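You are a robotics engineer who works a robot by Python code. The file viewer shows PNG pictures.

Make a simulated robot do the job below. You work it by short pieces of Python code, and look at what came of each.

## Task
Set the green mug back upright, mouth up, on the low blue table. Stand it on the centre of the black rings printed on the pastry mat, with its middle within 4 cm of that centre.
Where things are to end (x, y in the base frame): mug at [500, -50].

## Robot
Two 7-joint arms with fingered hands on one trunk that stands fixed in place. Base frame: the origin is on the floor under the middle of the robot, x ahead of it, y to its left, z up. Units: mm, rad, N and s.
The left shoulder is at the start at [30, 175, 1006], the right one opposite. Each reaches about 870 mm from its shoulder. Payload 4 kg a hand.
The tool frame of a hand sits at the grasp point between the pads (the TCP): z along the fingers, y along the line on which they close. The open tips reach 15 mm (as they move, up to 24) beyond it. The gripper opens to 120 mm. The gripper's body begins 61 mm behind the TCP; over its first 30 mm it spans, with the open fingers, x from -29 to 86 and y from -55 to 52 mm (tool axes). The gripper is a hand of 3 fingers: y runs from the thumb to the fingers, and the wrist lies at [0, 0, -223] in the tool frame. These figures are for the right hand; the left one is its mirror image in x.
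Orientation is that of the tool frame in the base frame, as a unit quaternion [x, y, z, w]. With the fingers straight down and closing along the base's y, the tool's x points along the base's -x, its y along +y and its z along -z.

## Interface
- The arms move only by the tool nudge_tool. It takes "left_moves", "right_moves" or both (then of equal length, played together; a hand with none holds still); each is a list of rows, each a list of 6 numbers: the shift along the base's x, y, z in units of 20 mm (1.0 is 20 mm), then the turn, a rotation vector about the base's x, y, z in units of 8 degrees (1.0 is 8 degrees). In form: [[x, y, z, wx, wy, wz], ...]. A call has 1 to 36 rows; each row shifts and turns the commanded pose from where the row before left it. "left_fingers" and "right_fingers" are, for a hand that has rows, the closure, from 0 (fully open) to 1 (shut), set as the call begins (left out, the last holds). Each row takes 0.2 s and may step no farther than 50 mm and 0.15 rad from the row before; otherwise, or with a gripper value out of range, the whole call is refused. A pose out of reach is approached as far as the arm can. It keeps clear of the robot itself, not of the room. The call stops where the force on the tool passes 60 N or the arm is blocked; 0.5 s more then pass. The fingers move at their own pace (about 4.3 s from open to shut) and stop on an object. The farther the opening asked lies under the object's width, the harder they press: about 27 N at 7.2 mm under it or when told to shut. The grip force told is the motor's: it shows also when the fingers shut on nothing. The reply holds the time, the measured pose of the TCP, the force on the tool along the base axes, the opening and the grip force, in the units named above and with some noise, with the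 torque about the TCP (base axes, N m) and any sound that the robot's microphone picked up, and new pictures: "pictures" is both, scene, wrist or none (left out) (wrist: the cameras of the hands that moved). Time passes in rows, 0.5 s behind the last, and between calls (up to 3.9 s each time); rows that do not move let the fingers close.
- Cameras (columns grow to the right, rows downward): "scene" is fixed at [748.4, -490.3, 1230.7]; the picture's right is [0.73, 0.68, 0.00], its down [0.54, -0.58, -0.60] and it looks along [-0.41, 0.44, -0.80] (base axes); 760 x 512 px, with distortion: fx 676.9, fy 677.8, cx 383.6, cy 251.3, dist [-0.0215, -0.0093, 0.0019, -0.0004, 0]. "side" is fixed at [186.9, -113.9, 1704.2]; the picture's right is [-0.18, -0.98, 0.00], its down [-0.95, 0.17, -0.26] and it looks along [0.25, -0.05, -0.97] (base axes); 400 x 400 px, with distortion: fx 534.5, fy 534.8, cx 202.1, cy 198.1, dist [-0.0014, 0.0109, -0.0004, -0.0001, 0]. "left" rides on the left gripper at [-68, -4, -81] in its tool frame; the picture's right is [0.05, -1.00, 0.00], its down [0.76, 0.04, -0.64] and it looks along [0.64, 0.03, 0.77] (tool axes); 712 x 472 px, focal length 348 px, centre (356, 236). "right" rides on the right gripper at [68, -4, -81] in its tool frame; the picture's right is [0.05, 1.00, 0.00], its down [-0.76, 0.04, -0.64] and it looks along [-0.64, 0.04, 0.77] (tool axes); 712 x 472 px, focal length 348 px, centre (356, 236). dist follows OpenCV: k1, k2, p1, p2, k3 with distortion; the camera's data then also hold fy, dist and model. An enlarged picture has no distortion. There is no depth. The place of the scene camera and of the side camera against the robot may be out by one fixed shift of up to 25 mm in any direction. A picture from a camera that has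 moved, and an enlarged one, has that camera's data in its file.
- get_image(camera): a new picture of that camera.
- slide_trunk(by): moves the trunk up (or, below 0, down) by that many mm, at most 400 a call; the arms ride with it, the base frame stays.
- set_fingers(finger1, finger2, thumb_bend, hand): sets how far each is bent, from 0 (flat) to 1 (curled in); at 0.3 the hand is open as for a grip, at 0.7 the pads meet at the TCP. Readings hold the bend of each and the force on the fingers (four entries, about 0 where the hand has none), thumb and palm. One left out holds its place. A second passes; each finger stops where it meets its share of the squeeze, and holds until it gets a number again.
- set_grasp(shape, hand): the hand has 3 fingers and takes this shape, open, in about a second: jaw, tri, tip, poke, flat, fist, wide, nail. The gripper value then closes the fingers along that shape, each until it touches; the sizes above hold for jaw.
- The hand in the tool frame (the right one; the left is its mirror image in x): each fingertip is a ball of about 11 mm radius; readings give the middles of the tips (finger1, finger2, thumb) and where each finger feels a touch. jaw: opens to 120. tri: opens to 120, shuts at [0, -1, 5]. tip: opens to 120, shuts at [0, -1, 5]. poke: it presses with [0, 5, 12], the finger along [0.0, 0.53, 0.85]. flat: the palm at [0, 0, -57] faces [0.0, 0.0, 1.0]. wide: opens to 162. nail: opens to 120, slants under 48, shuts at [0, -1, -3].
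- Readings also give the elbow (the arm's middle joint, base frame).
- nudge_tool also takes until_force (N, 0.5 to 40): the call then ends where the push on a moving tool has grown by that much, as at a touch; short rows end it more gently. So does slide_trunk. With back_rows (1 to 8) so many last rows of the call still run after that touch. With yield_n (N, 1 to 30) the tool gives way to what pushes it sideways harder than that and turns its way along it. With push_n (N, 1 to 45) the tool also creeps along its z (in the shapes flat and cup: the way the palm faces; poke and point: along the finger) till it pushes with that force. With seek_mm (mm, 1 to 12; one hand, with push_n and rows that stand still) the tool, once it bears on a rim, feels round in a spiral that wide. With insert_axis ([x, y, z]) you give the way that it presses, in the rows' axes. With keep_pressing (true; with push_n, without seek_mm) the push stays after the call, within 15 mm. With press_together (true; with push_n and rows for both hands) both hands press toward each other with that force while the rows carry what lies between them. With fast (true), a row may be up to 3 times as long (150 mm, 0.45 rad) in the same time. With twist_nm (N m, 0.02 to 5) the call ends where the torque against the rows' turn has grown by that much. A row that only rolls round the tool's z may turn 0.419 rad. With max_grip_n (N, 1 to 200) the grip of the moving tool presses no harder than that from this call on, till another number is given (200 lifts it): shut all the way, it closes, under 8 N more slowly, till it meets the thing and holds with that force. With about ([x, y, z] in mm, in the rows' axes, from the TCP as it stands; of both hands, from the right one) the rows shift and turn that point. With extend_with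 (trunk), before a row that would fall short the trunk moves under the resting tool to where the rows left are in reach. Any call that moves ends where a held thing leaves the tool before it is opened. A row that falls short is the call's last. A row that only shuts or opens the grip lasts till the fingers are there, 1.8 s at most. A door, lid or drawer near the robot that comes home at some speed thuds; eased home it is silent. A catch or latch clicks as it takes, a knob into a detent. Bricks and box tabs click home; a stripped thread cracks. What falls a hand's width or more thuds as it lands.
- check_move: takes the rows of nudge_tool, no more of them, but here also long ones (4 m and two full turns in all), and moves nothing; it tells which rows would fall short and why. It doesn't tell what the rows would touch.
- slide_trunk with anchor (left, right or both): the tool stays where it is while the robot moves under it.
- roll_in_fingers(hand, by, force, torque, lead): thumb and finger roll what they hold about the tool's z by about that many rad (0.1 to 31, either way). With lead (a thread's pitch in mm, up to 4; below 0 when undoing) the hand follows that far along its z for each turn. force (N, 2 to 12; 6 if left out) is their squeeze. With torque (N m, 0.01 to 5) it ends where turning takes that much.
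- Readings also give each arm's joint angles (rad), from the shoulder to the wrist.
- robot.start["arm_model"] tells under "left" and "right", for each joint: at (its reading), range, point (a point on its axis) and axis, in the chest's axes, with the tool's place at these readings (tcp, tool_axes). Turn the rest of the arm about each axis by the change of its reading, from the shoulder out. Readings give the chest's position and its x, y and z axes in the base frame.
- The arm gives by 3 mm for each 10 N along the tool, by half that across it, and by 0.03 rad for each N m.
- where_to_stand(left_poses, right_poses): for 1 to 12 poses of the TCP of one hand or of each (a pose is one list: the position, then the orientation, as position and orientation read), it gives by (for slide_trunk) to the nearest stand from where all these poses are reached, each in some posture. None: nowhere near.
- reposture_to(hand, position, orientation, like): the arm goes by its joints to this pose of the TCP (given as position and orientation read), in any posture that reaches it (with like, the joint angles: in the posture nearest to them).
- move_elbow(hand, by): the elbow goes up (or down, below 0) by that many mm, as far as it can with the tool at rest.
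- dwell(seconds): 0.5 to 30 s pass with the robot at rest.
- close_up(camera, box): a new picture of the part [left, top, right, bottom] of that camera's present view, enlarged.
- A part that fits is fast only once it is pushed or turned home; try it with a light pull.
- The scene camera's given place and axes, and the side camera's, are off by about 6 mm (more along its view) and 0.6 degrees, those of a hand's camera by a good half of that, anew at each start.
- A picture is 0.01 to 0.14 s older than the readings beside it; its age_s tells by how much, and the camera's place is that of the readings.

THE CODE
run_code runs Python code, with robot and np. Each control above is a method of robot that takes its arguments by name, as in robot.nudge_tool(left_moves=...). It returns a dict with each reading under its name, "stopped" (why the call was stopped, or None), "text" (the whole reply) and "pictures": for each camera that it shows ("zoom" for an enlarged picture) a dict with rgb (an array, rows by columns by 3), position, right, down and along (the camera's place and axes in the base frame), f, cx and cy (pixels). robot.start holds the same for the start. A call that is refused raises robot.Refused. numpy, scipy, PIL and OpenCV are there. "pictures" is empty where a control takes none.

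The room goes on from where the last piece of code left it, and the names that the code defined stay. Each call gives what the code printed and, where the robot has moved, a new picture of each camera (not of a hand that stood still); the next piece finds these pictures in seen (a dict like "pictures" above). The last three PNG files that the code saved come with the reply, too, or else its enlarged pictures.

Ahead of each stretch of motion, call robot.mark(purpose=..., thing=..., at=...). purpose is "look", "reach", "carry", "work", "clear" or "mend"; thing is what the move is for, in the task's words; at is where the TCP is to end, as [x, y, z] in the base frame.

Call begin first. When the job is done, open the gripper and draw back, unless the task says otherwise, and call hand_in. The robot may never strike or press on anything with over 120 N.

Request:
begin()

```text
The code runs in /workdir/runs/start0.
t: 0.0
left_position: [493.6, 62.8, 769.5]
left_orientation: [0.0, 1.0, 0.0, 0.001]
left_contact_force: [-0.5, 0.6, -0.3]
left_moment: [-0.01, 0.0, -0.01]
left_opening: 119.8
left_finger_force: 0.1
left_shape: jaw
left_bend: [0.3, 0.3, 0.3]
left_finger forces: [0.0, 0.0, 0.0, 0.0, 0.0, 0.0]
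left_fingertips: [[-14.7, 71.6, 5.1], [14.3, 71.6, 5.3], [-0.3, -72.1, 3.0]]
left_joint angles: [-0.353, 0.878, -0.188, 1.702, -0.319, 0.672, 2.056]
left_elbow: [295.3, 154.2, 1211.1]
right_position: [478.1, -392.1, 812.9]
right_orientation: [0.0, 1.0, 0.0, 0.0]
right_contact_force: [-0.5, 0.8, 0.1]
right_moment: [-0.02, 0.0, 0.03]
right_opening: 120.3
right_finger_force: 0.1
right_shape: jaw
right_bend: [0.3, 0.3, 0.3]
right_finger forces: [0.0, 0.1, 0.0, 0.0, 0.1, 0.0]
right_fingertips: [[15.3, 69.1, 4.7], [-14.7, 70.3, 5.1], [-0.4, -72.0, 3.2]]
right_joint angles: [0.412, 0.602, 0.003, 1.599, -0.436, 0.845, -1.705]
right_elbow: [228.7, -344.9, 1213.8]
trunk travel left (down, up): [-68.0, 472.0]
chest position: [0.1, 1.4, 1005.7]
chest axes: [[1.0, 0.0004, -0.0004], [-0.0004, 1.0, 0.0], [0.0004, 0.0, 1.0]]
at 0 s; pictures: scene, right, left, side
```

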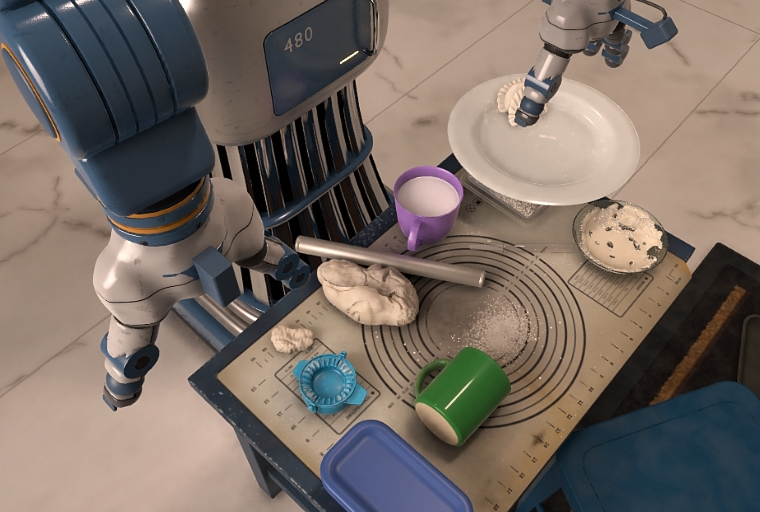

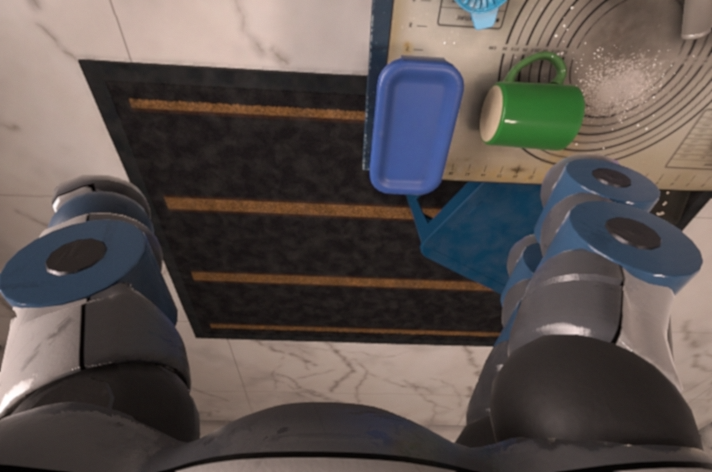

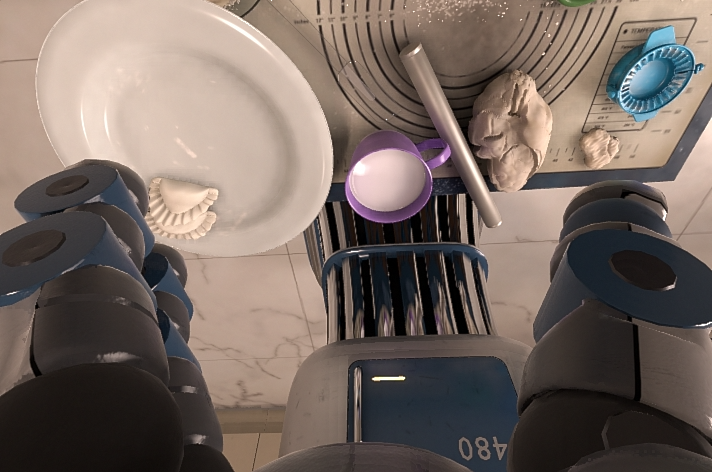

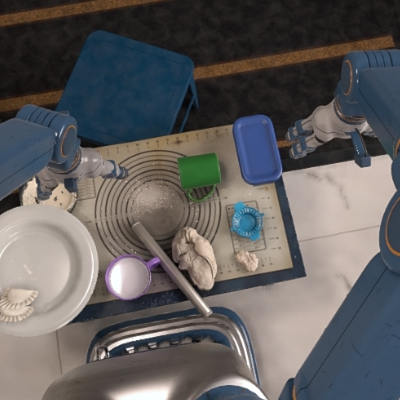

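```python
import json
from PIL import Image
S=robot.start
print(S.keys())
for k,p in S['pictures'].items():
    print(k,{kk:(vv if kk!='rgb' else vv.shape) for kk,vv in p.items()})
print(S['arm_model'])
z1=robot.close_up(camera='scene',box=[390,320,550,470])['pictures']['zoom']
z2=robot.close_up(camera='side',box=[160,135,240,215])['pictures']['zoom']
z3=robot.close_up(camera='right',box=[460,35,610,165])['pictures']['zoom']
for i,z in enumerate([z1,z2,z3]):
    print({kk:(vv if kk!='rgb' else vv.shape) for kk,vv in z.items()})
    Image.fromarray(z['rgb']).save(f'z{i+1}.png')
```

```text
dict_keys(['stopped', 'text', 't', 'left_position', 'left_orientation', 'left_contact_force', 'left_moment', 'left_opening', 'left_finger_force', 'left_shape', 'left_bend', 'left_finger forces', 'left_fingertips', 'left_joint angles', 'left_elbow', 'right_position', 'right_orientation', 'right_contact_force', 'right_moment', 'right_opening', 'right_finger_force', 'right_shape', 'right_bend', 'right_finger forces', 'right_fingertips', 'right_joint angles', 'right_elbow', 'trunk travel left (down, up)', 'chest position', 'chest axes', 'pictures', 'arm_model'])
scene {'position': array([ 748.4, -490.3, 1230.7]), 'right': array([0.732 , 0.6813, 0.    ]), 'down': array([ 0.5427, -0.5831, -0.6045]), 'along': array([-0.4119,  0.4425, -0.7966]), 'f': 676.9, 'cx': 383.6, 'cy': 251.3, 'fy': 677.8, 'dist': array([-0.0215, -0.0093,  0.0019, -0.0004,  0.    ]), 'model': 'radial', 'age_s': 0.093, 'rgb': (512, 760, 3)}
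right {'position': array([ 410.9, -396.7,  891.5]), 'right': array([-5.560e-02,  9.985e-01,  7.000e-04]), 'down': array([0.7644, 0.0421, 0.6434]), 'along': array([ 0.6423,  0.0363, -0.7655]), 'f': 347.9, 'cx': 356.0, 'cy': 236.0, 'age_s': 0.043, 'rgb': (472, 712, 3)}
left {'position': array([561.5,  59.8, 849.6]), 'right': array([-5.260e-02, -9.986e-01,  5.000e-04]), 'down': array([-0.7649,  0.0406,  0.6429]), 'along': array([-0.6421,  0.0335, -0.7659]), 'f': 347.9, 'cx': 356.0, 'cy': 236.0, 'age_s': 0.032, 'rgb': (472, 712, 3)}
side {'position': array([ 186.9, -113.9, 1704.2]), 'right': array([-0.1771, -0.9842,  0.    ]), 'down': array([-0.9516,  0.1712, -0.2554]), 'along': array([ 0.2514, -0.0452, -0.9668]), 'f': 534.5, 'cx': 202.1, 'cy': 198.1, 'fy': 534.8, 'dist': array([-0.0014,  0.0109, -0.0004, -0.0001,  0.    ]), 'model': 'radial', 'age_s': 0.035, 'rgb': (400, 400, 3)}
{'left': {'at': [-0.35168, 0.8786, -0.18867, 1.70257, -0.31905, 0.67248, 2.05617], 'range': [[-2.25147, 2.25147], [-1.46608, 2.05949], [-2.56563, 2.56563], [0.03491, 2.56563], [-2.86234, 2.86234], [-2.00713, 2.00713], [-3.00197, 3.00197]], 'point': [[29.6, 120.2, -150.1], [29.6, 175.0, 0.2], [101.7, 172.0, 69.2], [293.5, 154.3, 205.0], [376.7, 123.3, 149.6], [492.2, 62.6, -13.5], [492.4, 62.7, -83.5]], 'axis': [[-0.0004, 0.3429, 0.9394], [0.3447, 0.8818, -0.3218], [-0.7224, 0.0303, -0.6908], [0.2261, 0.9545, -0.1946], [-0.553, 0.2902, 0.781], [0.4662, 0.8847, 0.0014], [-0.0024, -0.0003, 1.0]], 'slides': [False, False, False, False, False, False, False], 'tcp': [492.8, 62.7, -236.1], 'tool_axes': [[-1.0, -0.0004, -0.0024], [-0.0004, 1.0, 0.0003], [0.0024, 0.0003, -1.0]]}, 'right': {'at': [0.4126, 0.60161, 0.00297, 1.59942, -0.43633, 0.84491, -1.70466], 'range': [[-2.25147, 2.25147], [-1.46608, 2.05949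], [-2.56563, 2.56563], [0.03491, 2.56563], [-2.86234, 2.86234], [-2.00713, 2.00713], [-3.00197, 3.00197]], 'point': [[29.6, -120.1, -150.1], [29.6, -175.0, 0.2], [81.3, -224.5, 69.8], [229.3, -344.1, 209.0], [321.6, -371.8, 168.2], [476.5, -392.6, 29.6], [476.6, -392.6, -40.4]], 'axis': [[0.0004, 0.3429, -0.9394], [0.4008, 0.8606, 0.3143], [0.5182, -0.4958, 0.6969], [0.3985, 0.8609, 0.3162], [0.7417, -0.0996, -0.6634], [0.1331, 0.9911, 0.0], [0.0006, -0.0001, -1.0]], 'slides': [False, False, False, False, False, False, False], 'tcp': [476.7, -392.6, -193.0], 'tool_axes': [[-1.0, -0.0004, -0.0006], [-0.0004, 1.0, -0.0001], [0.0006, -0.0001, -1.0]]}}
{'position': array([ 748.4, -490.3, 1230.7]), 'right': array([0.732 , 0.6813, 0.    ]), 'down': array([ 0.5427, -0.5831, -0.6045]), 'along': array([-0.4119,  0.4425, -0.7966]), 'f': 2302.9, 'cx': 85.1, 'cy': -233.5, 'age_s': 0.093, 'rgb': (511, 760, 3)}
{'position': array([ 186.9, -113.9, 1704.2]), 'right': array([-0.1771, -0.9842,  0.    ]), 'down': array([-0.9516,  0.1712, -0.2554]), 'along': array([ 0.2514, -0.0452, -0.9668]), 'f': 2671.5, 'cx': 210.3, 'cy': 315.3, 'age_s': 0.035, 'rgb': (400, 400, 3)}
{'position': array([ 410.9, -396.7,  891.5]), 'right': array([-5.560e-02,  9.985e-01,  7.000e-04]), 'down': array([0.7644, 0.0421, 0.6434]), 'along': array([ 0.6423,  0.0363, -0.7655]), 'f': 1263.2, 'cx': -293.9, 'cy': 729.8, 'age_s': 0.043, 'rgb': (472, 712, 3)}
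at 0 s; pictures: z1.png, z2.png, z3.png
```

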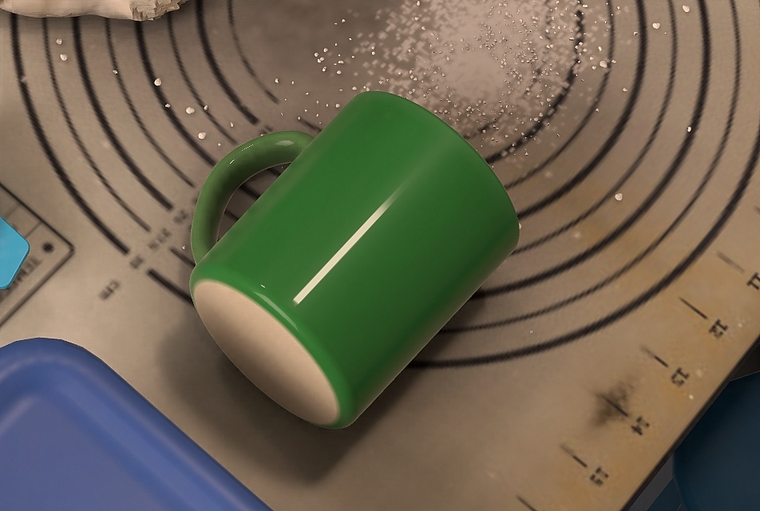

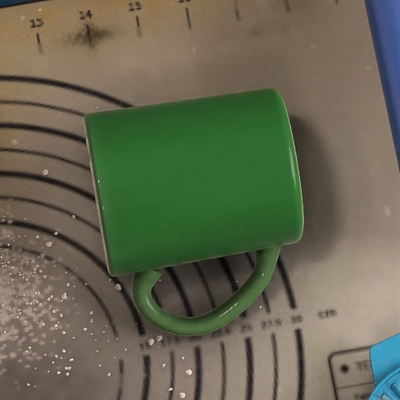

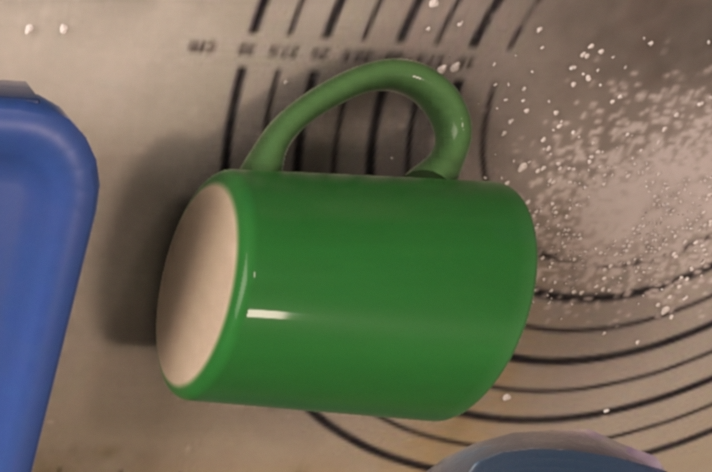

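```python
zs=robot.close_up(camera='scene',box=[290,200,630,440])['pictures']['zoom']
zd=robot.close_up(camera='side',box=[85,125,255,295])['pictures']['zoom']
zr=robot.close_up(camera='right',box=[400,0,712,207])['pictures']['zoom']
for n,z in zip(['zs','zd','zr'],[zs,zd,zr]):
    im=Image.fromarray(z['rgb']); im=im.resize((im.width*2,im.height*2),Image.LANCZOS); im.save(n+'.png')
    print(n,z['f'],z['cx'],z['cy'],z['rgb'].shape)
```

```text
zs 1437.7 216.6 109.4 (511, 760, 3)
zd 1256.9 275.4 171.8 (400, 400, 3)
zr 793.3 -99.7 538.1 (472, 712, 3)
at 0 s; pictures: zs.png, zd.png, zr.png
```

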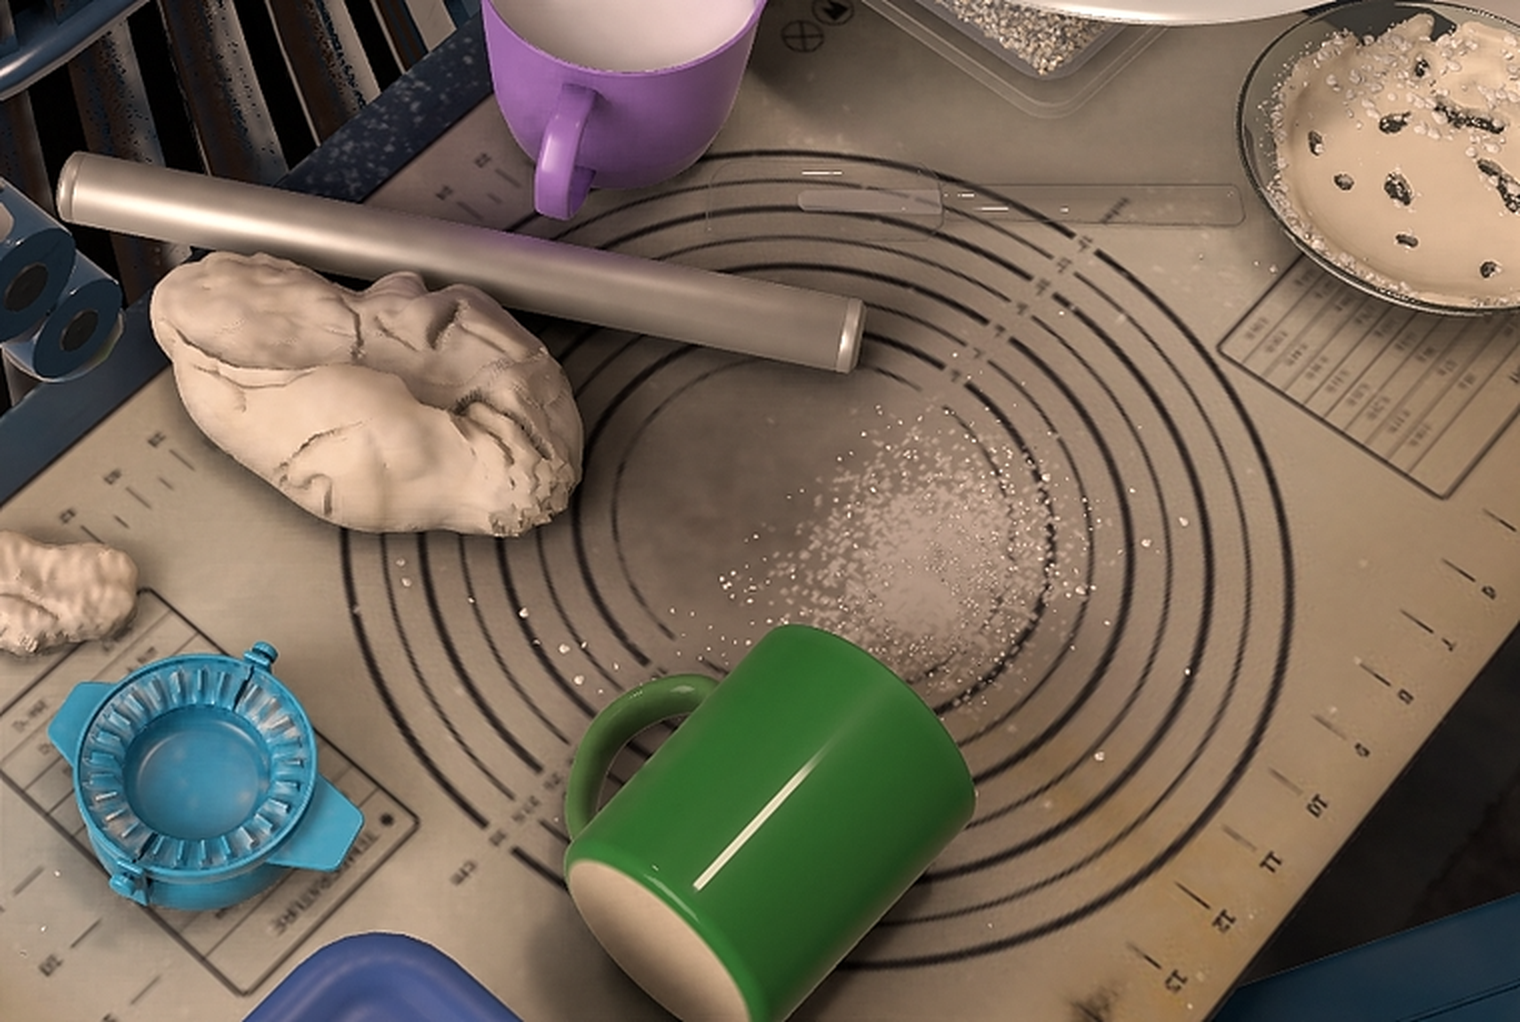

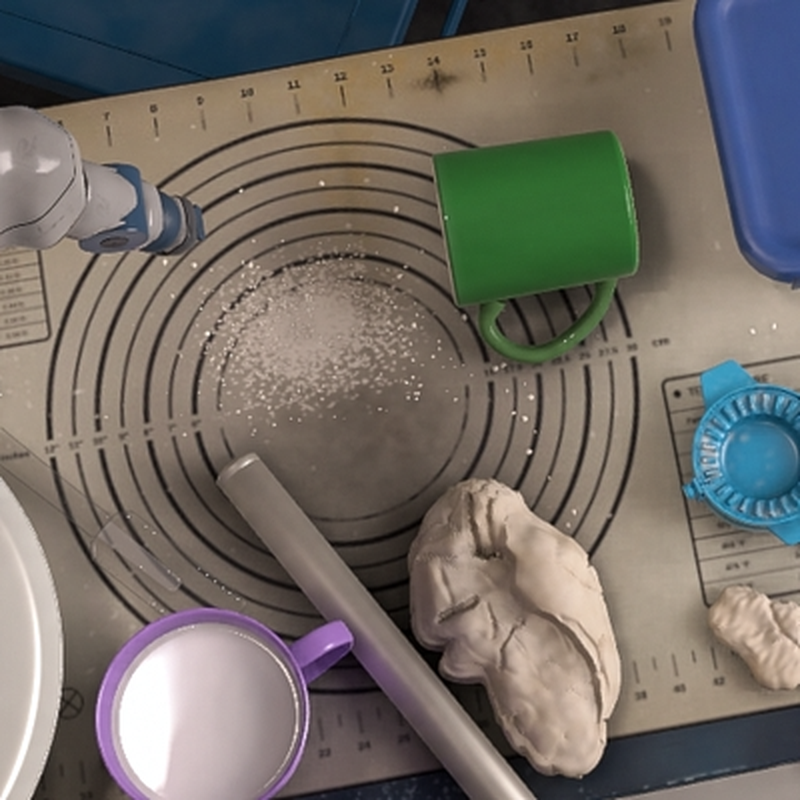

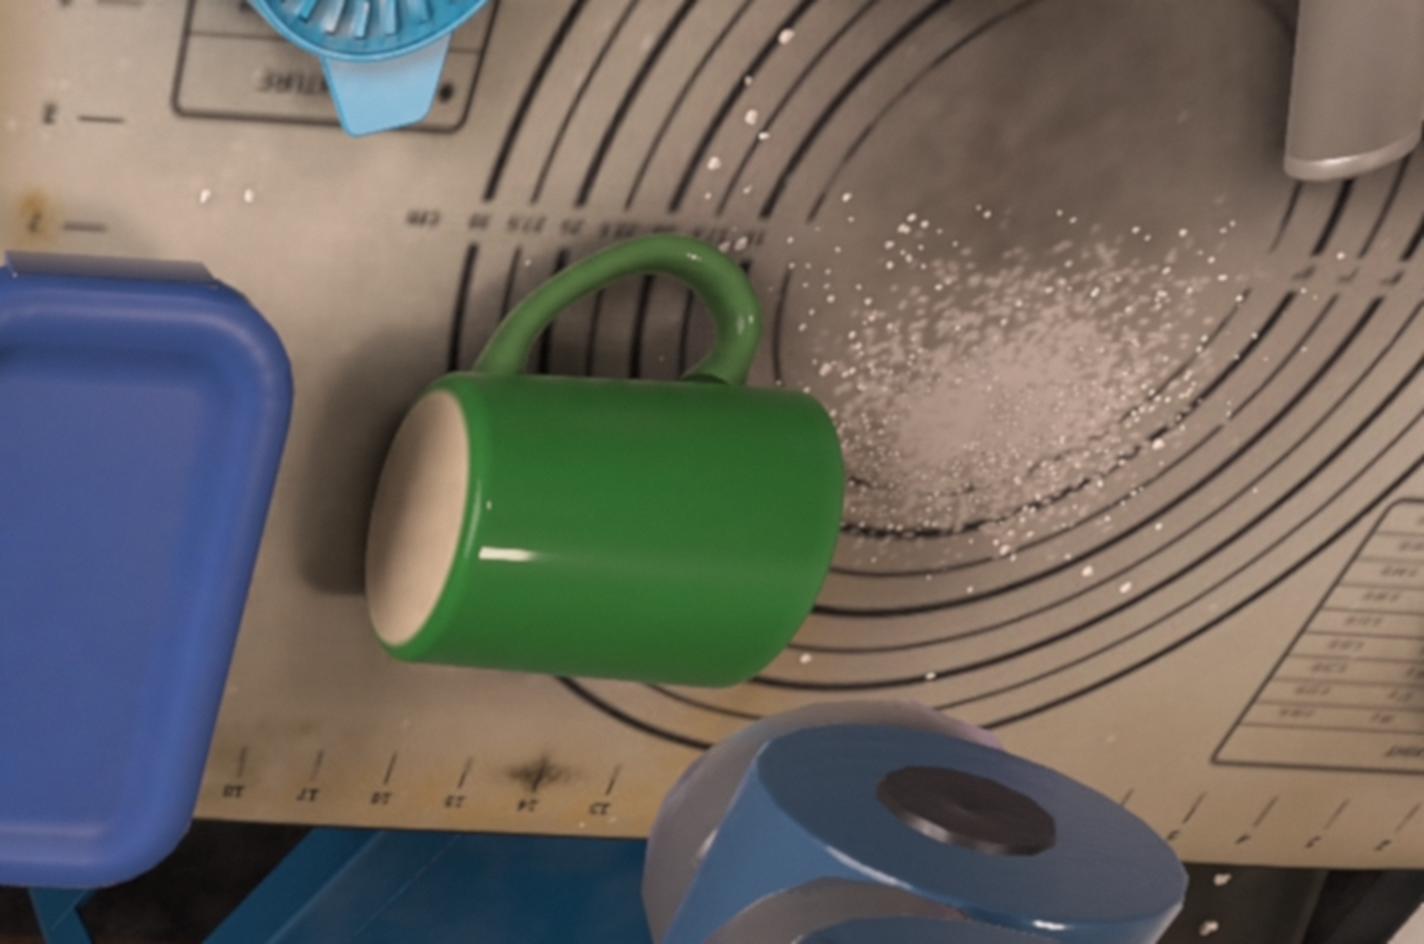

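```python
import cv2
from scipy.spatial.transform import Rotation as Rot
from scipy.optimize import least_squares
def ray(p,u,v):
    fy=p.get('fy',p['f'])
    if 'dist' in p:
        K=np.array([[p['f'],0,p['cx']],[0,fy,p['cy']],[0,0,1]])
        x,y=cv2.undistortPoints(np.array([[[u,v]]],float),K,np.array(p['dist']))[0,0]
    else: x,y=(u-p['cx'])/p['f'],(v-p['cy'])/fy
    d=x*p['right']+y*p['down']+p['along']
    return np.array(p['position'],float),d/np.linalg.norm(d)
def proj(p,X):
    X=np.atleast_2d(X)-p['position']
    x=X@p['right']/(X@p['along']); y=X@p['down']/(X@p['along'])
    if 'dist' in p:
        k1,k2,p1,p2,k3=p['dist']; r2=x*x+y*y; s=1+k1*r2+k2*r2**2+k3*r2**3
        x,y=x*s+2*p1*x*y+p2*(r2+2*x*x), y*s+p1*(r2+2*y*y)+2*p2*x*y
    return np.c_[x*p['f']+p['cx'],y*p.get('fy',p['f'])+p['cy']]
def tri(rs):
    A=np.zeros((3,3));b=np.zeros(3)
    for o,d in rs:
        M=np.eye(3)-np.outer(d,d);A+=M;b+=M@o
    X=np.linalg.solve(A,b)
    return X,[round(float(np.linalg.norm(np.cross(X-o,d))),1) for o,d in rs]
def onz(p,u,v,z):
    o,d=ray(p,u,v); return o+d*(z-o[2])/d[2]
F={'dot':[(387,820),(677,394),(445,92)],'stain':[(1090,1005),(436,81),(540,774)],'c1':[(1219,352),(48,341),(1397,501)],
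'c2':[(1444,497),None,(1215,762)],'k1':[(1100,756),(397,209),(805,658)],'k2':[(523,612),(529,418),(751,117)],'k3':[(564,649),(531,397),(713,163)],'k4':[(1184,521),None,(1125,587)]}
np.set_printoptions(precision=1,suppress=True)
for k,v in F.items():
    rs=[ray(c,q[0]/2,q[1]/2) for c,q in zip([zs,zd,zr],v) if q]
    print(k,*tri(rs), '| s+d', tri(rs[:2])[0] if len(rs)==3 else '')
zl=robot.close_up(camera='left',box=[380,0,712,220])['pictures']['zoom']
im=Image.fromarray(zl['rgb']); im.resize((im.width*2,im.height*2),Image.LANCZOS).save('zl.png')
```

```text
dot [ 476.  -229.2  431.9] [7.9, 5.1, 8.1] | s+d [ 480.2 -228.9  440.5]
stain [ 666.8 -133.7  429.2] [8.4, 8.0, 9.9] | s+d [ 668.3 -136.1  449.1]
c1 [563.9  90.3 423.8] [7.1, 5.5, 8.2] | s+d [566.7  86.8 436.4]
c2 [651.5 109.5 404.6] [3.9, 3.9] | s+d 
k1 [610.2 -88.4 452.3] [25.0, 21.1, 8.3] | s+d [613.7 -91.5 460.2]
k2 [ 471.1 -155.7  450.2] [5.9, 5.1, 8.1] | s+d [ 473.3 -154.4  462. ]
k3 [ 484.2 -156.3  442.7] [8.5, 4.6, 9.3] | s+d [ 487.2 -155.3  456.3]
k4 [592.8  42.5 403.7] [4.2, 4.2] | s+d
at 0 s; pictures: zl.png
```

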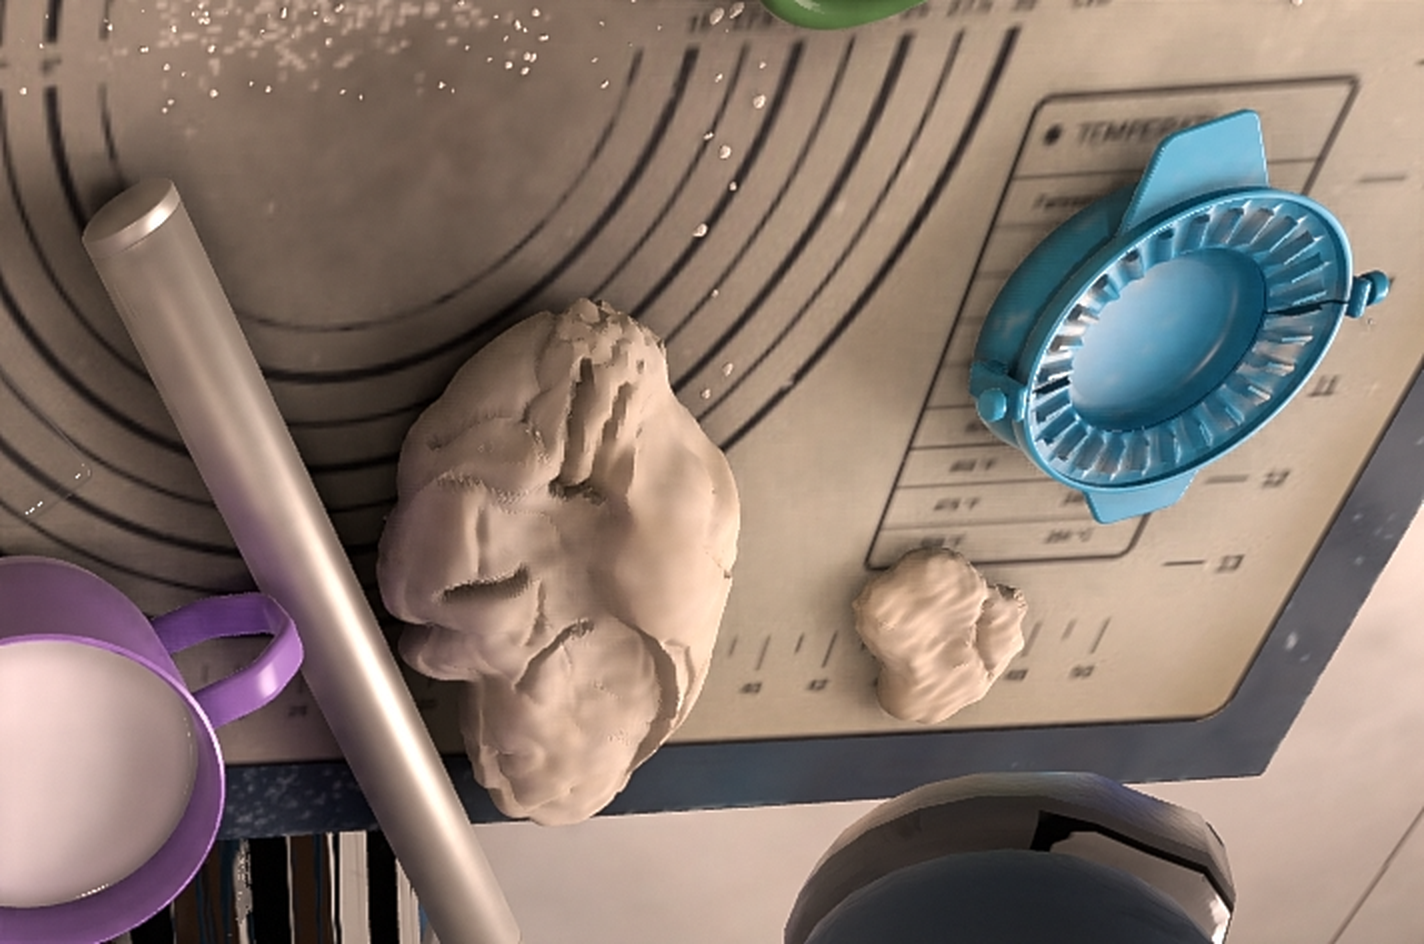

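```python
# obs: order zs, zd, zr, zl (2x pixel coords)
F={'dot':[(387,820),(677,394),(445,92),(1052,133)],
'stain':[(1090,1005),(436,81),(540,774),None],
'c1':[(1219,352),(48,341),(1397,501),None],
'c2':[(1444,497),None,(1215,762),None],
'ka':[(579,680),(531,397),(713,163),(759,101)],
'kb':[(564,649),(529,418),(751,117),(724,152)],
'kc':[(523,612),(530,452),(787,36),(699,231)],
'k4':[(1184,521),None,(1125,587),None],
'k5':[(1146,543),None,(1087,571),None],
'k6':[(1100,756),(397,209),(805,658),None],
'k7':[(1187,671),(322,183),(930,676),None],
'tc':[(243,994),None,(176,113),(1357,76)],
'r30a':[(488,828),(635,358),(489,200),(1016,29)],
'r30b':[(510,847),(632,336),(472,243),None],
'k8':[(406,582),(574,512),None,(728,369)],
'k9':[(402,563),(570,529),None,(706,393)],
}
cams=[zs,zd,zr,zl]
for k,v in F.items():
    if v[2] and v[3]:
        print(k,'hand cams',*tri([ray(zr,v[2][0]/2-.25,v[2][1]/2-.25),ray(zl,v[3][0]/2-.25,v[3][1]/2-.25)]))
def adj(p,d):
    q=dict(p);R=Rot.from_rotvec(d[3:6]).as_matrix()
    q['position']=p['position']+d[:3]
    for a in ['right','down','along']: q[a]=R@p[a]
    return q
names=list(F)
def unpack(x):
    D=x[:24].reshape(4,6).copy(); sh=x[24:27]; z=x[27]; P=x[28:].reshape(-1,2)
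    return D,sh,z,P
def res(x):
    D,sh,z,P=unpack(x); r=[]
    for i in range(4):
        s=(6,0.0105) if i<2 else (3.3,0.006)
        r+=list(D[i,:3]/s[0])+list(D[i,3:]/s[1])
    r+=list(sh/12)
    for i in range(4):
        d=D[i].copy()
        if i<2:d[:3]+=sh
        c=adj(cams[i],d)
        for j,n in enumerate(names):
            q=F[n][i]
            if q: r+=list((proj(c,[*P[j],z+(1.5 if n[0]=='k' else 0)])[0]-(np.array(q)/2-.25))/1.0)
    return np.array(r)
x0=np.r_[np.zeros(27),440,np.concatenate([onz(zs,F[n][0][0]/2,F[n][0][1]/2,440)[:2] for n in names])]
sol=least_squares(res,x0,loss='soft_l1',f_scale=2,x_scale='jac')
D,sh,zt,P=unpack(sol.x)
np.set_printoptions(precision=3,suppress=True)
print(D,sh,zt); 
for n,p in zip(names,P):print(n,p)
print(np.round(res(sol.x)[27:],1))
C=np.linalg.inv(sol.jac.T@sol.jac);print(np.sqrt(np.diag(C))[24:32])
```

```text
dot hand cams [ 472. -228.  417.] [2.0, 2.0]
ka hand cams [ 483.4 -152.1  416.5] [1.4, 1.4]
kb hand cams [ 472.5 -146.7  416.6] [1.4, 1.4]
kc hand cams [ 454.5 -145.6  416.9] [1.2, 1.2]
tc hand cams [ 480.6 -296.5  418.6] [2.4, 2.4]
r30a hand cams [ 495.4 -208.8  418. ] [1.8, 1.8]
[[ 2.801 -2.886 -2.804  0.007  0.014  0.001]
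 [-1.864  1.373  1.584  0.012  0.009  0.005]
 [ 1.166  1.773  3.002  0.006  0.     0.001]
 [-1.451 -1.301 -2.554  0.005  0.003 -0.005]] [ 3.582 -5.94  -4.731] 420.61323729706896
dot [ 471.235 -222.771]
stain [ 663.109 -126.881]
c1 [558.841  97.411]
c2 [646.399  97.499]
ka [ 482.764 -147.387]
kb [ 471.948 -142.336]
kc [ 454.035 -141.101]
k4 [589.028  30.211]
k5 [584.638  15.136]
k6 [617.132 -59.075]
k7 [621.241 -15.949]
tc [ 479.406 -291.451]
r30a [ 494.689 -203.869]
r30b [ 505.201 -204.251]
k8 [ 418.862 -158.527]
k9 [ 412.584 -154.441]
[  0.1  -0.2   0.6   1.9   0.1  -1.2   0.5  -0.1  -0.   -0.4  -0.1  -0.4
   0.6   0.1  -0.4   0.2  -0.2  -0.2  -1.9  -0.3  -0.3   0.8   1.3   0.3
  -1.1  -1.    0.3   0.7   0.4   0.   -0.3  -0.2   1.    0.2   1.3   1.3
   1.3  -1.4   1.    0.1  -1.    0.3   0.2   0.1 -35.  -12.6 -38.    3.5
   0.1  -0.2   0.2   1.2   0.7   0.2  -0.2  -1.8   0.1   0.5   1.8  -0.5
   0.1  -0.   -0.3  -0.7   0.7   0.3   0.2   0.2   0.3  -0.2   0.3   0.4
   0.    0.3  -0.3  -0.1  -0.8   0.2  -0.8  -0.4  -1.1  -0.2   0.2  -0.
  -0.1   0.2   0.4  -0.1   0.8   0.1   0.4   0.1  -0.2   0.4  -1.1  -1.2
  -0.1   0.1  -0.1   0.4]
[6.786 6.676 7.151 5.629 2.997 2.8   3.585 3.011]
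at 0 s; pictures: none, as the robot has not moved
```

```python
F['k6'][1]=(322,183);F['k7'][1]=(241,190)
sol=least_squares(res,sol.x,loss='soft_l1',f_scale=2,x_scale='jac')
D,sh,zt,P=unpack(sol.x); print(D,sh,zt, np.abs(res(sol.x)[27:]).max())
DD=D.copy();DD[:2,:3]+=sh
A=[adj(c,DD[i]) for i,c in enumerate(cams)]
# outer ring
pts=[(345,560),(400,750),(1293,570),(1230,370),(790,152),(1210,800),(1000,950),(950,175)]
Q=np.array([onz(A[0],u/2,v/2,zt)[:2] for u,v in pts])
cf=least_squares(lambda c:np.linalg.norm(Q-c[:2],axis=1)-c[2],[500,-50,150]);print('ring',cf.x,cf.fun)
Z=[adj(z1,DD[0]),adj(z2,DD[1]),adj(z3,DD[2])]
def mask(z):
    r=z['rgb'].astype(int); return ((r[...,1]>r[...,0]+8)&(r[...,1]>r[...,2]+8)).astype(np.uint8)
sil=[[(205,259),(260,195),(330,122),(352,99),(375,92),(420,103),(470,143),(505,190),(519,225),(516,247),(460,310),(400,378),(362,419),(340,429),(300,421),(250,387),(210,335),(192,290)],
[(86,115),(150,105),(220,96),(270,89),(288,110),(298,165),(304,215),(297,242),(220,256),(160,267),(112,276),(100,240),(90,170)],
[(230,170),(320,173),(400,177),(500,183),(528,208),(537,255),(527,320),(495,385),(455,417),(380,416),(280,408),(190,400),(166,381),(157,330),(166,260),(192,198)]]
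def cyl(m,n=90):
    cx,cy,yaw,R,L=m[:5]; zc=m[5]
    a=np.array([-np.sin(yaw),np.cos(yaw),0]);b=np.array([np.cos(yaw),np.sin(yaw),0]);c=np.array([0,0,1.])
    t=np.linspace(0,2*np.pi,n,endpoint=False);o=np.array([cx,cy,zc]);out=[]
    for s,r in [(-L/2,R-5),(-L/2+1.5,R-1.5),(-L/2+5,R),(L/2-1.5,R),(L/2,R-1.5)]:
        out.append(o+s*a+r*(np.outer(np.cos(t),b)+np.outer(np.sin(t),c)))
    return np.vstack(out)
def rm(m):
    r=[]
    for z,s in zip(Z,sil):
        pp=proj(z,cyl(m)); from scipy.spatial import ConvexHull
        h=ConvexHull(pp)
        for q in s: r.append((h.equations[:,:2]@np.array(q)+h.equations[:,2]).max())
    return np.array(r)
sm=least_squares(rm,[575,-165,0,41,95,zt+41]);mug=sm.x;print('mug',mug,np.round(sm.fun,1))
for i,z in enumerate(Z):
    im=z['rgb'].copy()
    for u,v in proj(z,cyl(mug)): cv2.circle(im,(int(round(u)),int(round(v))),1,(255,0,0),-1)
    Image.fromarray(im).save(f'f{i}.png')
```

```text
[[ 2.428 -3.44  -0.102  0.005  0.012  0.002]
 [-1.086  1.888 -0.956  0.012  0.01   0.001]
 [ 0.511  1.018  3.141  0.004 -0.002  0.003]
 [-0.911 -0.572 -2.723  0.005  0.002 -0.004]] [ 5.321 -5.941 -4.285] 418.21355045577945 2.35373864941198
ring [499.424 -49.362 156.322] [-2.252  2.87  -0.285  2.462 -1.16  -2.948  0.886  0.428]
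mug [ 569.412 -163.805    0.002   39.263   97.381  455.64 ] [-4.4  1.   1.9  2.3 -0.7  0.7 -1.6 -2.5  0.1  2.1  2.1  2.5  1.3 -0.8
  2.7  4.4  0.4 -2.7  0.8 -0.4 -3.6 -3.6  3.8  2.6  1.8  0.6 -0.5 -0.2
  0.3 -0.1 -2.5 -2.1 -0.2  0.5  1.   1.2 -0.1  0.3  3.   3.3  1.9 -1.1
 -4.4 -3.6 -2.3 -1.8 -2.2]
at 0 s; pictures: f0.png, f1.png, f2.png
```

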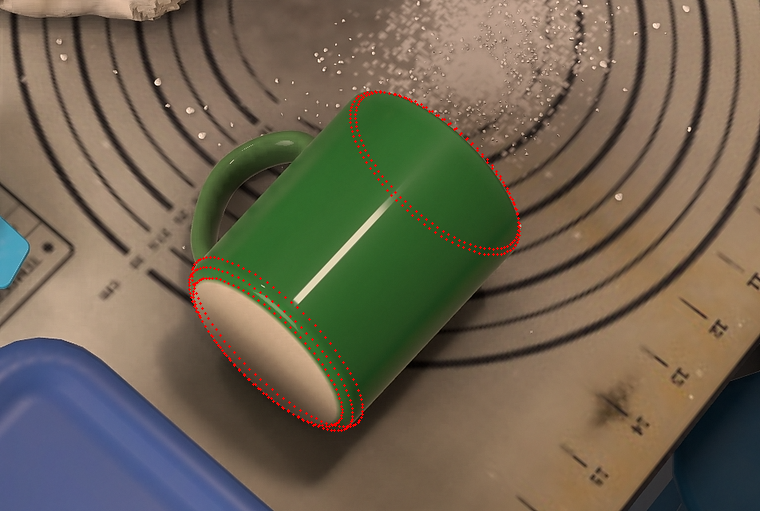

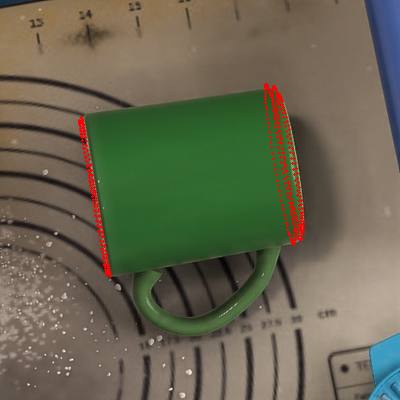

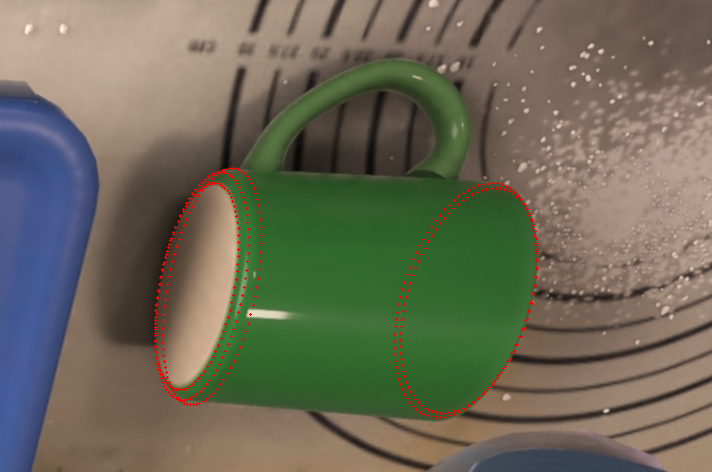

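```python
np.set_printoptions(precision=1,suppress=True)
def T(*obs): return tri([ray(c,u,v) for c,u,v in obs])
# handle centreline: fit plane angle about the mug axis
hl=[[(205,255),(207,215),(225,178),(260,152),(295,143)],
    [(268,256),(257,285),(225,315),(185,326),(152,312),(141,288)],
    [(262,160),(290,122),(340,88),(395,72),(440,95),(456,135)]]
o=np.array([mug[0],mug[1],mug[5]])
for ang in [0,10,20,25,30,35]:
    a=np.radians(ang);h=np.array([-np.cos(a),0,-np.sin(a)]);n=np.cross(h,[0,1,0])
    print(ang)
    for z,pl in zip(Z,hl):
        out=[]
        for u,v in pl:
            c,d=ray(z,u,v);X=c+d*((o-c)@n)/(d@n);out.append((round((X-o)[1]),round((X-o)@h)))
        print('   ',out)
print('pin end',T((A[0],855/2,336/2),(A[1],236/2,466/2),(A[3],130/2,212/2)))
SP={k:adj(S['pictures'][k],DD[i]) for i,k in enumerate(['scene','side','right','left'])}
print('pin other end',T((SP['scene'],297,245),(SP['side'],207,314),(SP['left'],494,224)))
print('dough tip',T((A[0],530/2,500/2),(A[1],478/2,490/2),(A[3],600/2,320/2)))
print('dough crease',T((A[0],465/2,403/2),(A[1],488/2,555/2),(A[3],575/2,490/2)))
print('press tab',T((A[0],360/2,818/2),(A[1],702/2,374/2),(A[3],1172/2,135/2),(A[2],422/2,120/2)))
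print('purple handle',T((A[0],560/2,150/2),(A[1],340/2,637/2),(A[3],280/2,670/2)))
print('purple centre',T((SP['scene'],428,192),(SP['side'],128,277),(SP['left'],389,185)))
print('box centre',T((SP['side'],257,149),(SP['right'],415,128)))
print('box corner',T((SP['side'],247,181),(SP['right'],457,68),(SP['scene'],372,422)))
print('plate',T((SP['side'],28,268),(SP['scene'],543,137),(SP['left'],185,120)))
# top view map from the side camera at several heights
def topview(c,z,x0=260,x1=760,y0=-400,y1=250,s=1.6):
    xs=np.arange(x1,x0,-1/s);ys=np.arange(y1,y0,-1/s)
    X,Y=np.meshgrid(xs,ys,indexing='ij');uv=proj(c,np.c_[X.ravel(),Y.ravel(),np.full(X.size,z)]).reshape(*X.shape,2).astype(np.float32)
    im=cv2.remap(c['rgb'],uv[...,0],uv[...,1],cv2.INTER_CUBIC)
    for x in range(300,x1,50):
        cv2.line(im,(0,int((x1-x)*s)),(im.shape[1],int((x1-x)*s)),(255,255,0),1);cv2.putText(im,str(x),(2,int((x1-x)*s)-2),0,.45,(255,0,0),1)
    for y in range(y0,y1,50):
        cv2.line(im,(int((y1-y)*s),0),(int((y1-y)*s),im.shape[0]),(255,255,0),1);cv2.putText(im,str(y),(int((y1-y)*s)+2,12),0,.45,(255,0,0),1)
    return im
zw=adj(robot.close_up(camera='side',box=[20,70,310,360])['pictures']['zoom'],DD[1])
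Image.fromarray(topview(zw,zt+20)).save('top.png')
```

```text
0
    [(-35, 40), (-23, 50), (-7, 55), (10, 53), (22, 46)]
    [(-30, 44), (-22, 58), (-4, 70), (16, 72), (30, 62), (33, 49)]
    [(-39, 44), (-34, 56), (-22, 66), (-6, 72), (11, 66), (22, 55)]
10
    [(-32, 43), (-19, 54), (-2, 60), (15, 57), (26, 49)]
    [(-30, 43), (-22, 56), (-5, 68), (15, 70), (30, 60), (33, 48)]
    [(-36, 42), (-30, 54), (-16, 65), (0, 71), (17, 65), (27, 53)]
20
    [(-29, 48), (-14, 60), (3, 67), (20, 64), (31, 55)]
    [(-31, 43), (-23, 56), (-5, 68), (15, 70), (30, 60), (33, 48)]
    [(-33, 42), (-26, 54), (-11, 66), (6, 71), (23, 65), (32, 54)]
25
    [(-27, 52), (-12, 65), (6, 72), (23, 68), (34, 59)]
    [(-31, 44), (-23, 57), (-5, 69), (15, 71), (30, 61), (33, 48)]
    [(-31, 43), (-24, 55), (-8, 67), (10, 73), (27, 66), (35, 54)]
30
    [(-24, 56), (-8, 71), (10, 78), (27, 75), (37, 64)]
    [(-31, 44), (-24, 58), (-6, 70), (15, 72), (30, 62), (33, 49)]
    [(-30, 44), (-21, 56), (-5, 68), (13, 75), (30, 68), (38, 56)]
35
    [(-21, 62), (-5, 78), (14, 87), (32, 83), (41, 71)]
    [(-31, 46), (-24, 60), (-6, 72), (15, 74), (30, 64), (33, 51)]
    [(-28, 45), (-19, 58), (-2, 71), (17, 77), (33, 70), (41, 57)]
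pin end (array([470.8,   8.2, 434.8]), [0.4, 0.6, 0.4])
pin other end (array([ 229.4, -127.5,  435.3]), [4.2, 4.3, 2.2])
dough tip (array([ 436.3, -113.9,  434.6]), [2.9, 2.4, 2.1])
dough crease (array([ 400.4, -110.8,  451.8]), [0.4, 0.4, 0.3])
press tab (array([ 474.7, -235.7,  442.2]), [0.8, 0.7, 0.3, 0.4])
purple handle (array([368.5, -31.4, 483.4]), [1.6, 2.2, 0.9])
purple centre (array([340.8,  35.1, 498.6]), [1.7, 0.5, 1.9])
box centre (array([ 587.5, -310.7,  478.1]), [4.0, 4.0])
box corner (array([ 516.1, -272. ,  473.8]), [2.5, 3.5, 2.4])
plate (array([405.6, 257.2, 482.9]), [3.0, 16.9, 19.2])
at 0 s; pictures: top.png
```

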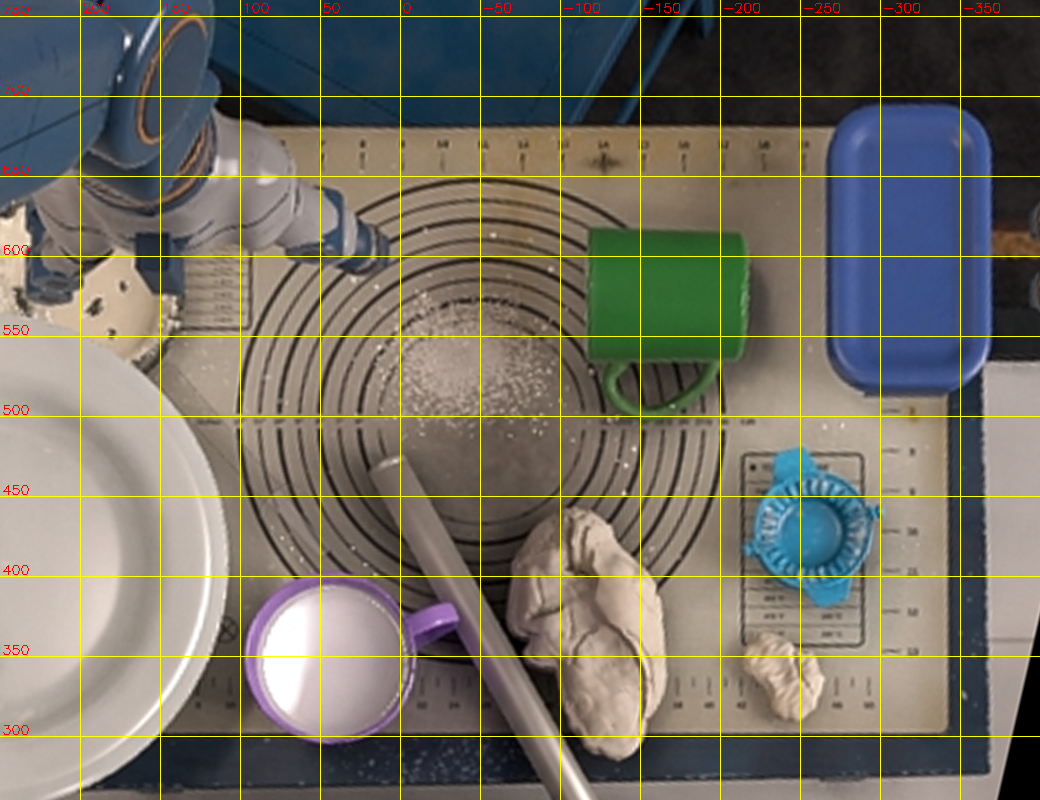

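```python
def Rg(alpha,yaw=0):
    a=np.radians(alpha);z=np.array([0,-np.sin(a),-np.cos(a)]);y=np.array([1.,0,0]);x=np.cross(y,z)
    return Rot.from_euler('z',yaw,degrees=True)*Rot.from_matrix(np.c_[x,y,z])
for al in [20,25,30,35]:
    R0=Rg(al);R1=Rot.from_euler('x',90,degrees=True)*R0
    g=np.array([569.5,-149,459]);p=np.array([500,-50,482.])
    poses=[[*g,*R0.as_quat()],[*(g-90*R0.as_matrix()[:,2]),*R0.as_quat()],[*p,*R1.as_quat()],[*(p-100*R1.as_matrix()[:,2]),*R1.as_quat()]]
    r=robot.where_to_stand(right_poses=[[float(v) for v in q] for q in poses]);print(al,r['text'])
```

```text
20 by: None
25 by: None
30 by: None
35 by: None
at 0 s; pictures: scene, side
```

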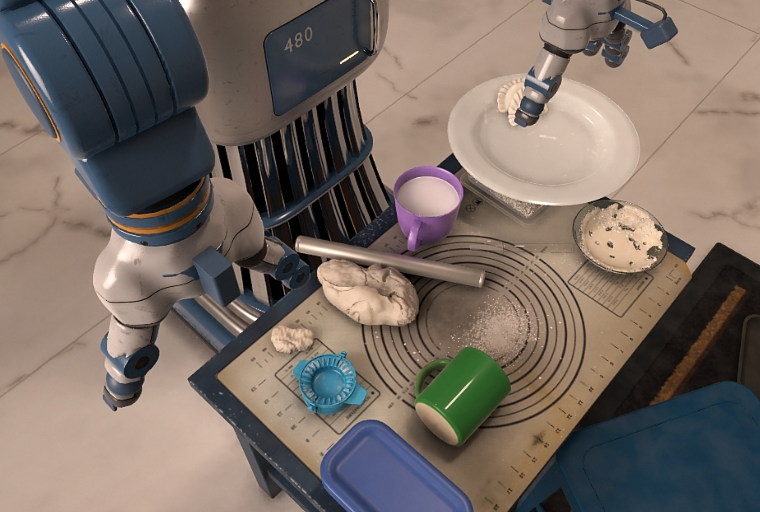

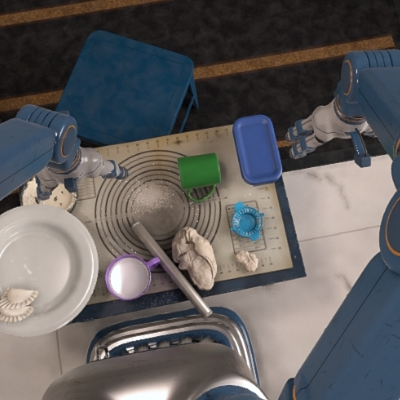

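```python
AM=S['arm_model']
def fk(hand,q,chest):
    m=AM[hand];R=np.eye(3);t=np.zeros(3);pts=[];axs=[]
    for i in range(7):
        p=np.array(m['point'][i]);a=np.array(m['axis'][i]);a=a/np.linalg.norm(a)
        pts.append(R@p+t+chest);axs.append(R@a)
        Ri=Rot.from_rotvec(a*(q[i]-m['at'][i])).as_matrix()
        t=R@(p-Ri@p)+t;R=R@Ri
    return R@np.array(m['tcp'])+t+chest,R@np.array(m['tool_axes']).T,np.array(pts),np.array(axs)
def ik(hand,p,R,chest,q0,it=150):
    q=np.array(q0,float);rg=np.array(AM[hand]['range'])
    for _ in range(it):
        x,Rm,pts,axs=fk(hand,q,chest)
        e=np.r_[(p-x)/300,Rot.from_matrix(R.as_matrix()@Rm.T).as_rotvec()]
        if np.linalg.norm(e)<1e-4:break
        J=np.r_[np.cross(axs,x-pts).T/300,axs.T]
        dq=J.T@np.linalg.solve(J@J.T+1e-3*np.eye(6),e);dq*=min(1,.2/np.abs(dq).max())
        q=np.clip(q+dq,rg[:,0],rg[:,1])
    return q,np.linalg.norm(e),pts
def wts(hand,*poses):
    return robot.where_to_stand(**{hand+'_poses':[[float(v) for v in [*p,*R.as_quat()]] for p,R in poses]})['text']
np.set_printoptions(precision=2,suppress=True)
ch=np.array([0.1,1.4,1005.7-68])
for al in [0,10,15,20,25,30,45]:
    R0=Rg(al);R1=Rot.from_euler('x',90,degrees=True)*R0
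    g=np.array([569.5,-149,459]);p=np.array([500,-50,482.])
    print(al)
    for nm,(pp,RR) in zip(['pick','pre','place','post'],[(g,R0),(g-90*R0.as_matrix()[:,2],R0),(p,R1),(p-100*R1.as_matrix()[:,2],R1)]):
        q,e,pts=ik('right',pp,RR,ch,AM['right']['at'])
        print('  ',nm,wts('right',(pp,RR)),q,round(e,3),'elbow',pts[3].round(),'reach',np.linalg.norm(pts[5]-pts[1]).round())
```

```text
0
   pick by: None [-0.06  1.56 -0.37  0.99  0.04  0.62  0.03] 0.0 elbow [ 363. -156.  912.] reach 598.0
   pre by: 0.0 [-0.14  1.32 -0.36  1.22 -0.    0.63  0.05] 0.0 elbow [ 359. -159.  998.] reach 565.0
   place by: None [ 0.53  2.06  0.34  0.18  0.62  1.63 -0.83] 0.096 elbow [ 280. -251.  730.] reach 642.0
   post by: None [ 0.67  2.06  0.35  0.14  0.51  1.78 -0.82] 0.126 elbow [ 261. -289.  725.] reach 643.0
10
   pick by: None [-0.19  1.64 -0.51  0.95 -0.    0.66  0.2 ] 0.0 elbow [ 357. -114.  903.] reach 602.0
   pre by: 0.0 [-0.3   1.41 -0.49  1.18 -0.06  0.68  0.23] 0.0 elbow [ 354. -105.  988.] reach 572.0
   place by: None [ 0.55  1.92  0.29  0.54  0.56  1.36 -0.89] 0.0 elbow [ 291. -263.  749.] reach 636.0
   post by: None [ 0.62  1.98  0.25  0.18  0.55  1.68 -0.79] 0.009 elbow [ 274. -279.  735.] reach 644.0
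15
   pick by: None [-0.24  1.69 -0.58  0.91 -0.02  0.7   0.28] 0.0 elbow [352. -95. 894.] reach 606.0
   pre by: 0.0 [-0.36  1.46 -0.54  1.14 -0.08  0.73  0.31] 0.0 elbow [349. -80. 977.] reach 578.0
   place by: None [ 0.56  1.82  0.28  0.74  0.55  1.21 -0.91] 0.0 elbow [ 302. -283.  777.] reach 623.0
   post by: None [ 0.65  1.73  0.22  0.66  0.53  1.41 -0.89] 0.0 elbow [ 291. -321.  790.] reach 629.0
20
   pick by: None [-0.28  1.74 -0.65  0.86 -0.03  0.76  0.35] 0.0 elbow [346. -80. 882.] reach 612.0
   pre by: 0.0 [-0.42  1.53 -0.6   1.08 -0.09  0.79  0.38] 0.0 elbow [343. -59. 963.] reach 586.0
   place by: None [ 0.55  1.74  0.27  0.87  0.53  1.09 -0.91] 0.0 elbow [ 310. -294.  800.] reach 610.0
   post by: None [ 0.64  1.61  0.2   0.87  0.52  1.26 -0.91] 0.0 elbow [ 300. -337.  828.] reach 611.0
25
   pick by: None [-0.31  1.8  -0.71  0.79 -0.04  0.83  0.41] 0.0 elbow [339. -68. 867.] reach 618.0
   pre by: None [-0.46  1.6  -0.64  1.01 -0.1   0.86  0.45] 0.0 elbow [337. -41. 945.] reach 595.0
   place by: None [ 0.53  1.67  0.26  0.98  0.51  0.97 -0.9 ] 0.0 elbow [ 317. -300.  821.] reach 598.0
   post by: None [ 0.62  1.51  0.19  1.03  0.51  1.12 -0.9 ] 0.0 elbow [ 307. -345.  860.] reach 593.0
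30
   pick by: None [-0.33  1.87 -0.77  0.7  -0.05  0.91  0.47] 0.0 elbow [332. -61. 849.] reach 626.0
   pre by: None [-0.48  1.68 -0.69  0.91 -0.11  0.95  0.5 ] 0.0 elbow [331. -27. 923.] reach 606.0
   place by: None [ 0.51  1.61  0.25  1.07  0.48  0.87 -0.87] 0.0 elbow [ 323. -302.  840.] reach 587.0
   post by: None [ 0.59  1.43  0.18  1.15  0.49  1.01 -0.89] 0.0 elbow [ 312. -347.  888.] reach 576.0
45
   pick by: None [-0.2   2.06 -0.97  0.18 -0.13  1.32  0.6 ] 0.046 elbow [312. -65. 794.] reach 642.0
   pre by: None [-0.35  2.03 -0.87  0.22 -0.16  1.44  0.6 ] 0.007 elbow [309. -46. 804.] reach 644.0
   place by: 0.0 [ 0.4   1.48  0.19  1.27  0.39  0.59 -0.71] 0.0 elbow [ 340. -290.  891.] reach 558.0
   post by: 0.0 [ 0.45  1.24  0.14  1.42  0.41  0.7  -0.74] 0.0 elbow [ 325. -329.  960.] reach 533.0
at 0 s; pictures: scene, side
```

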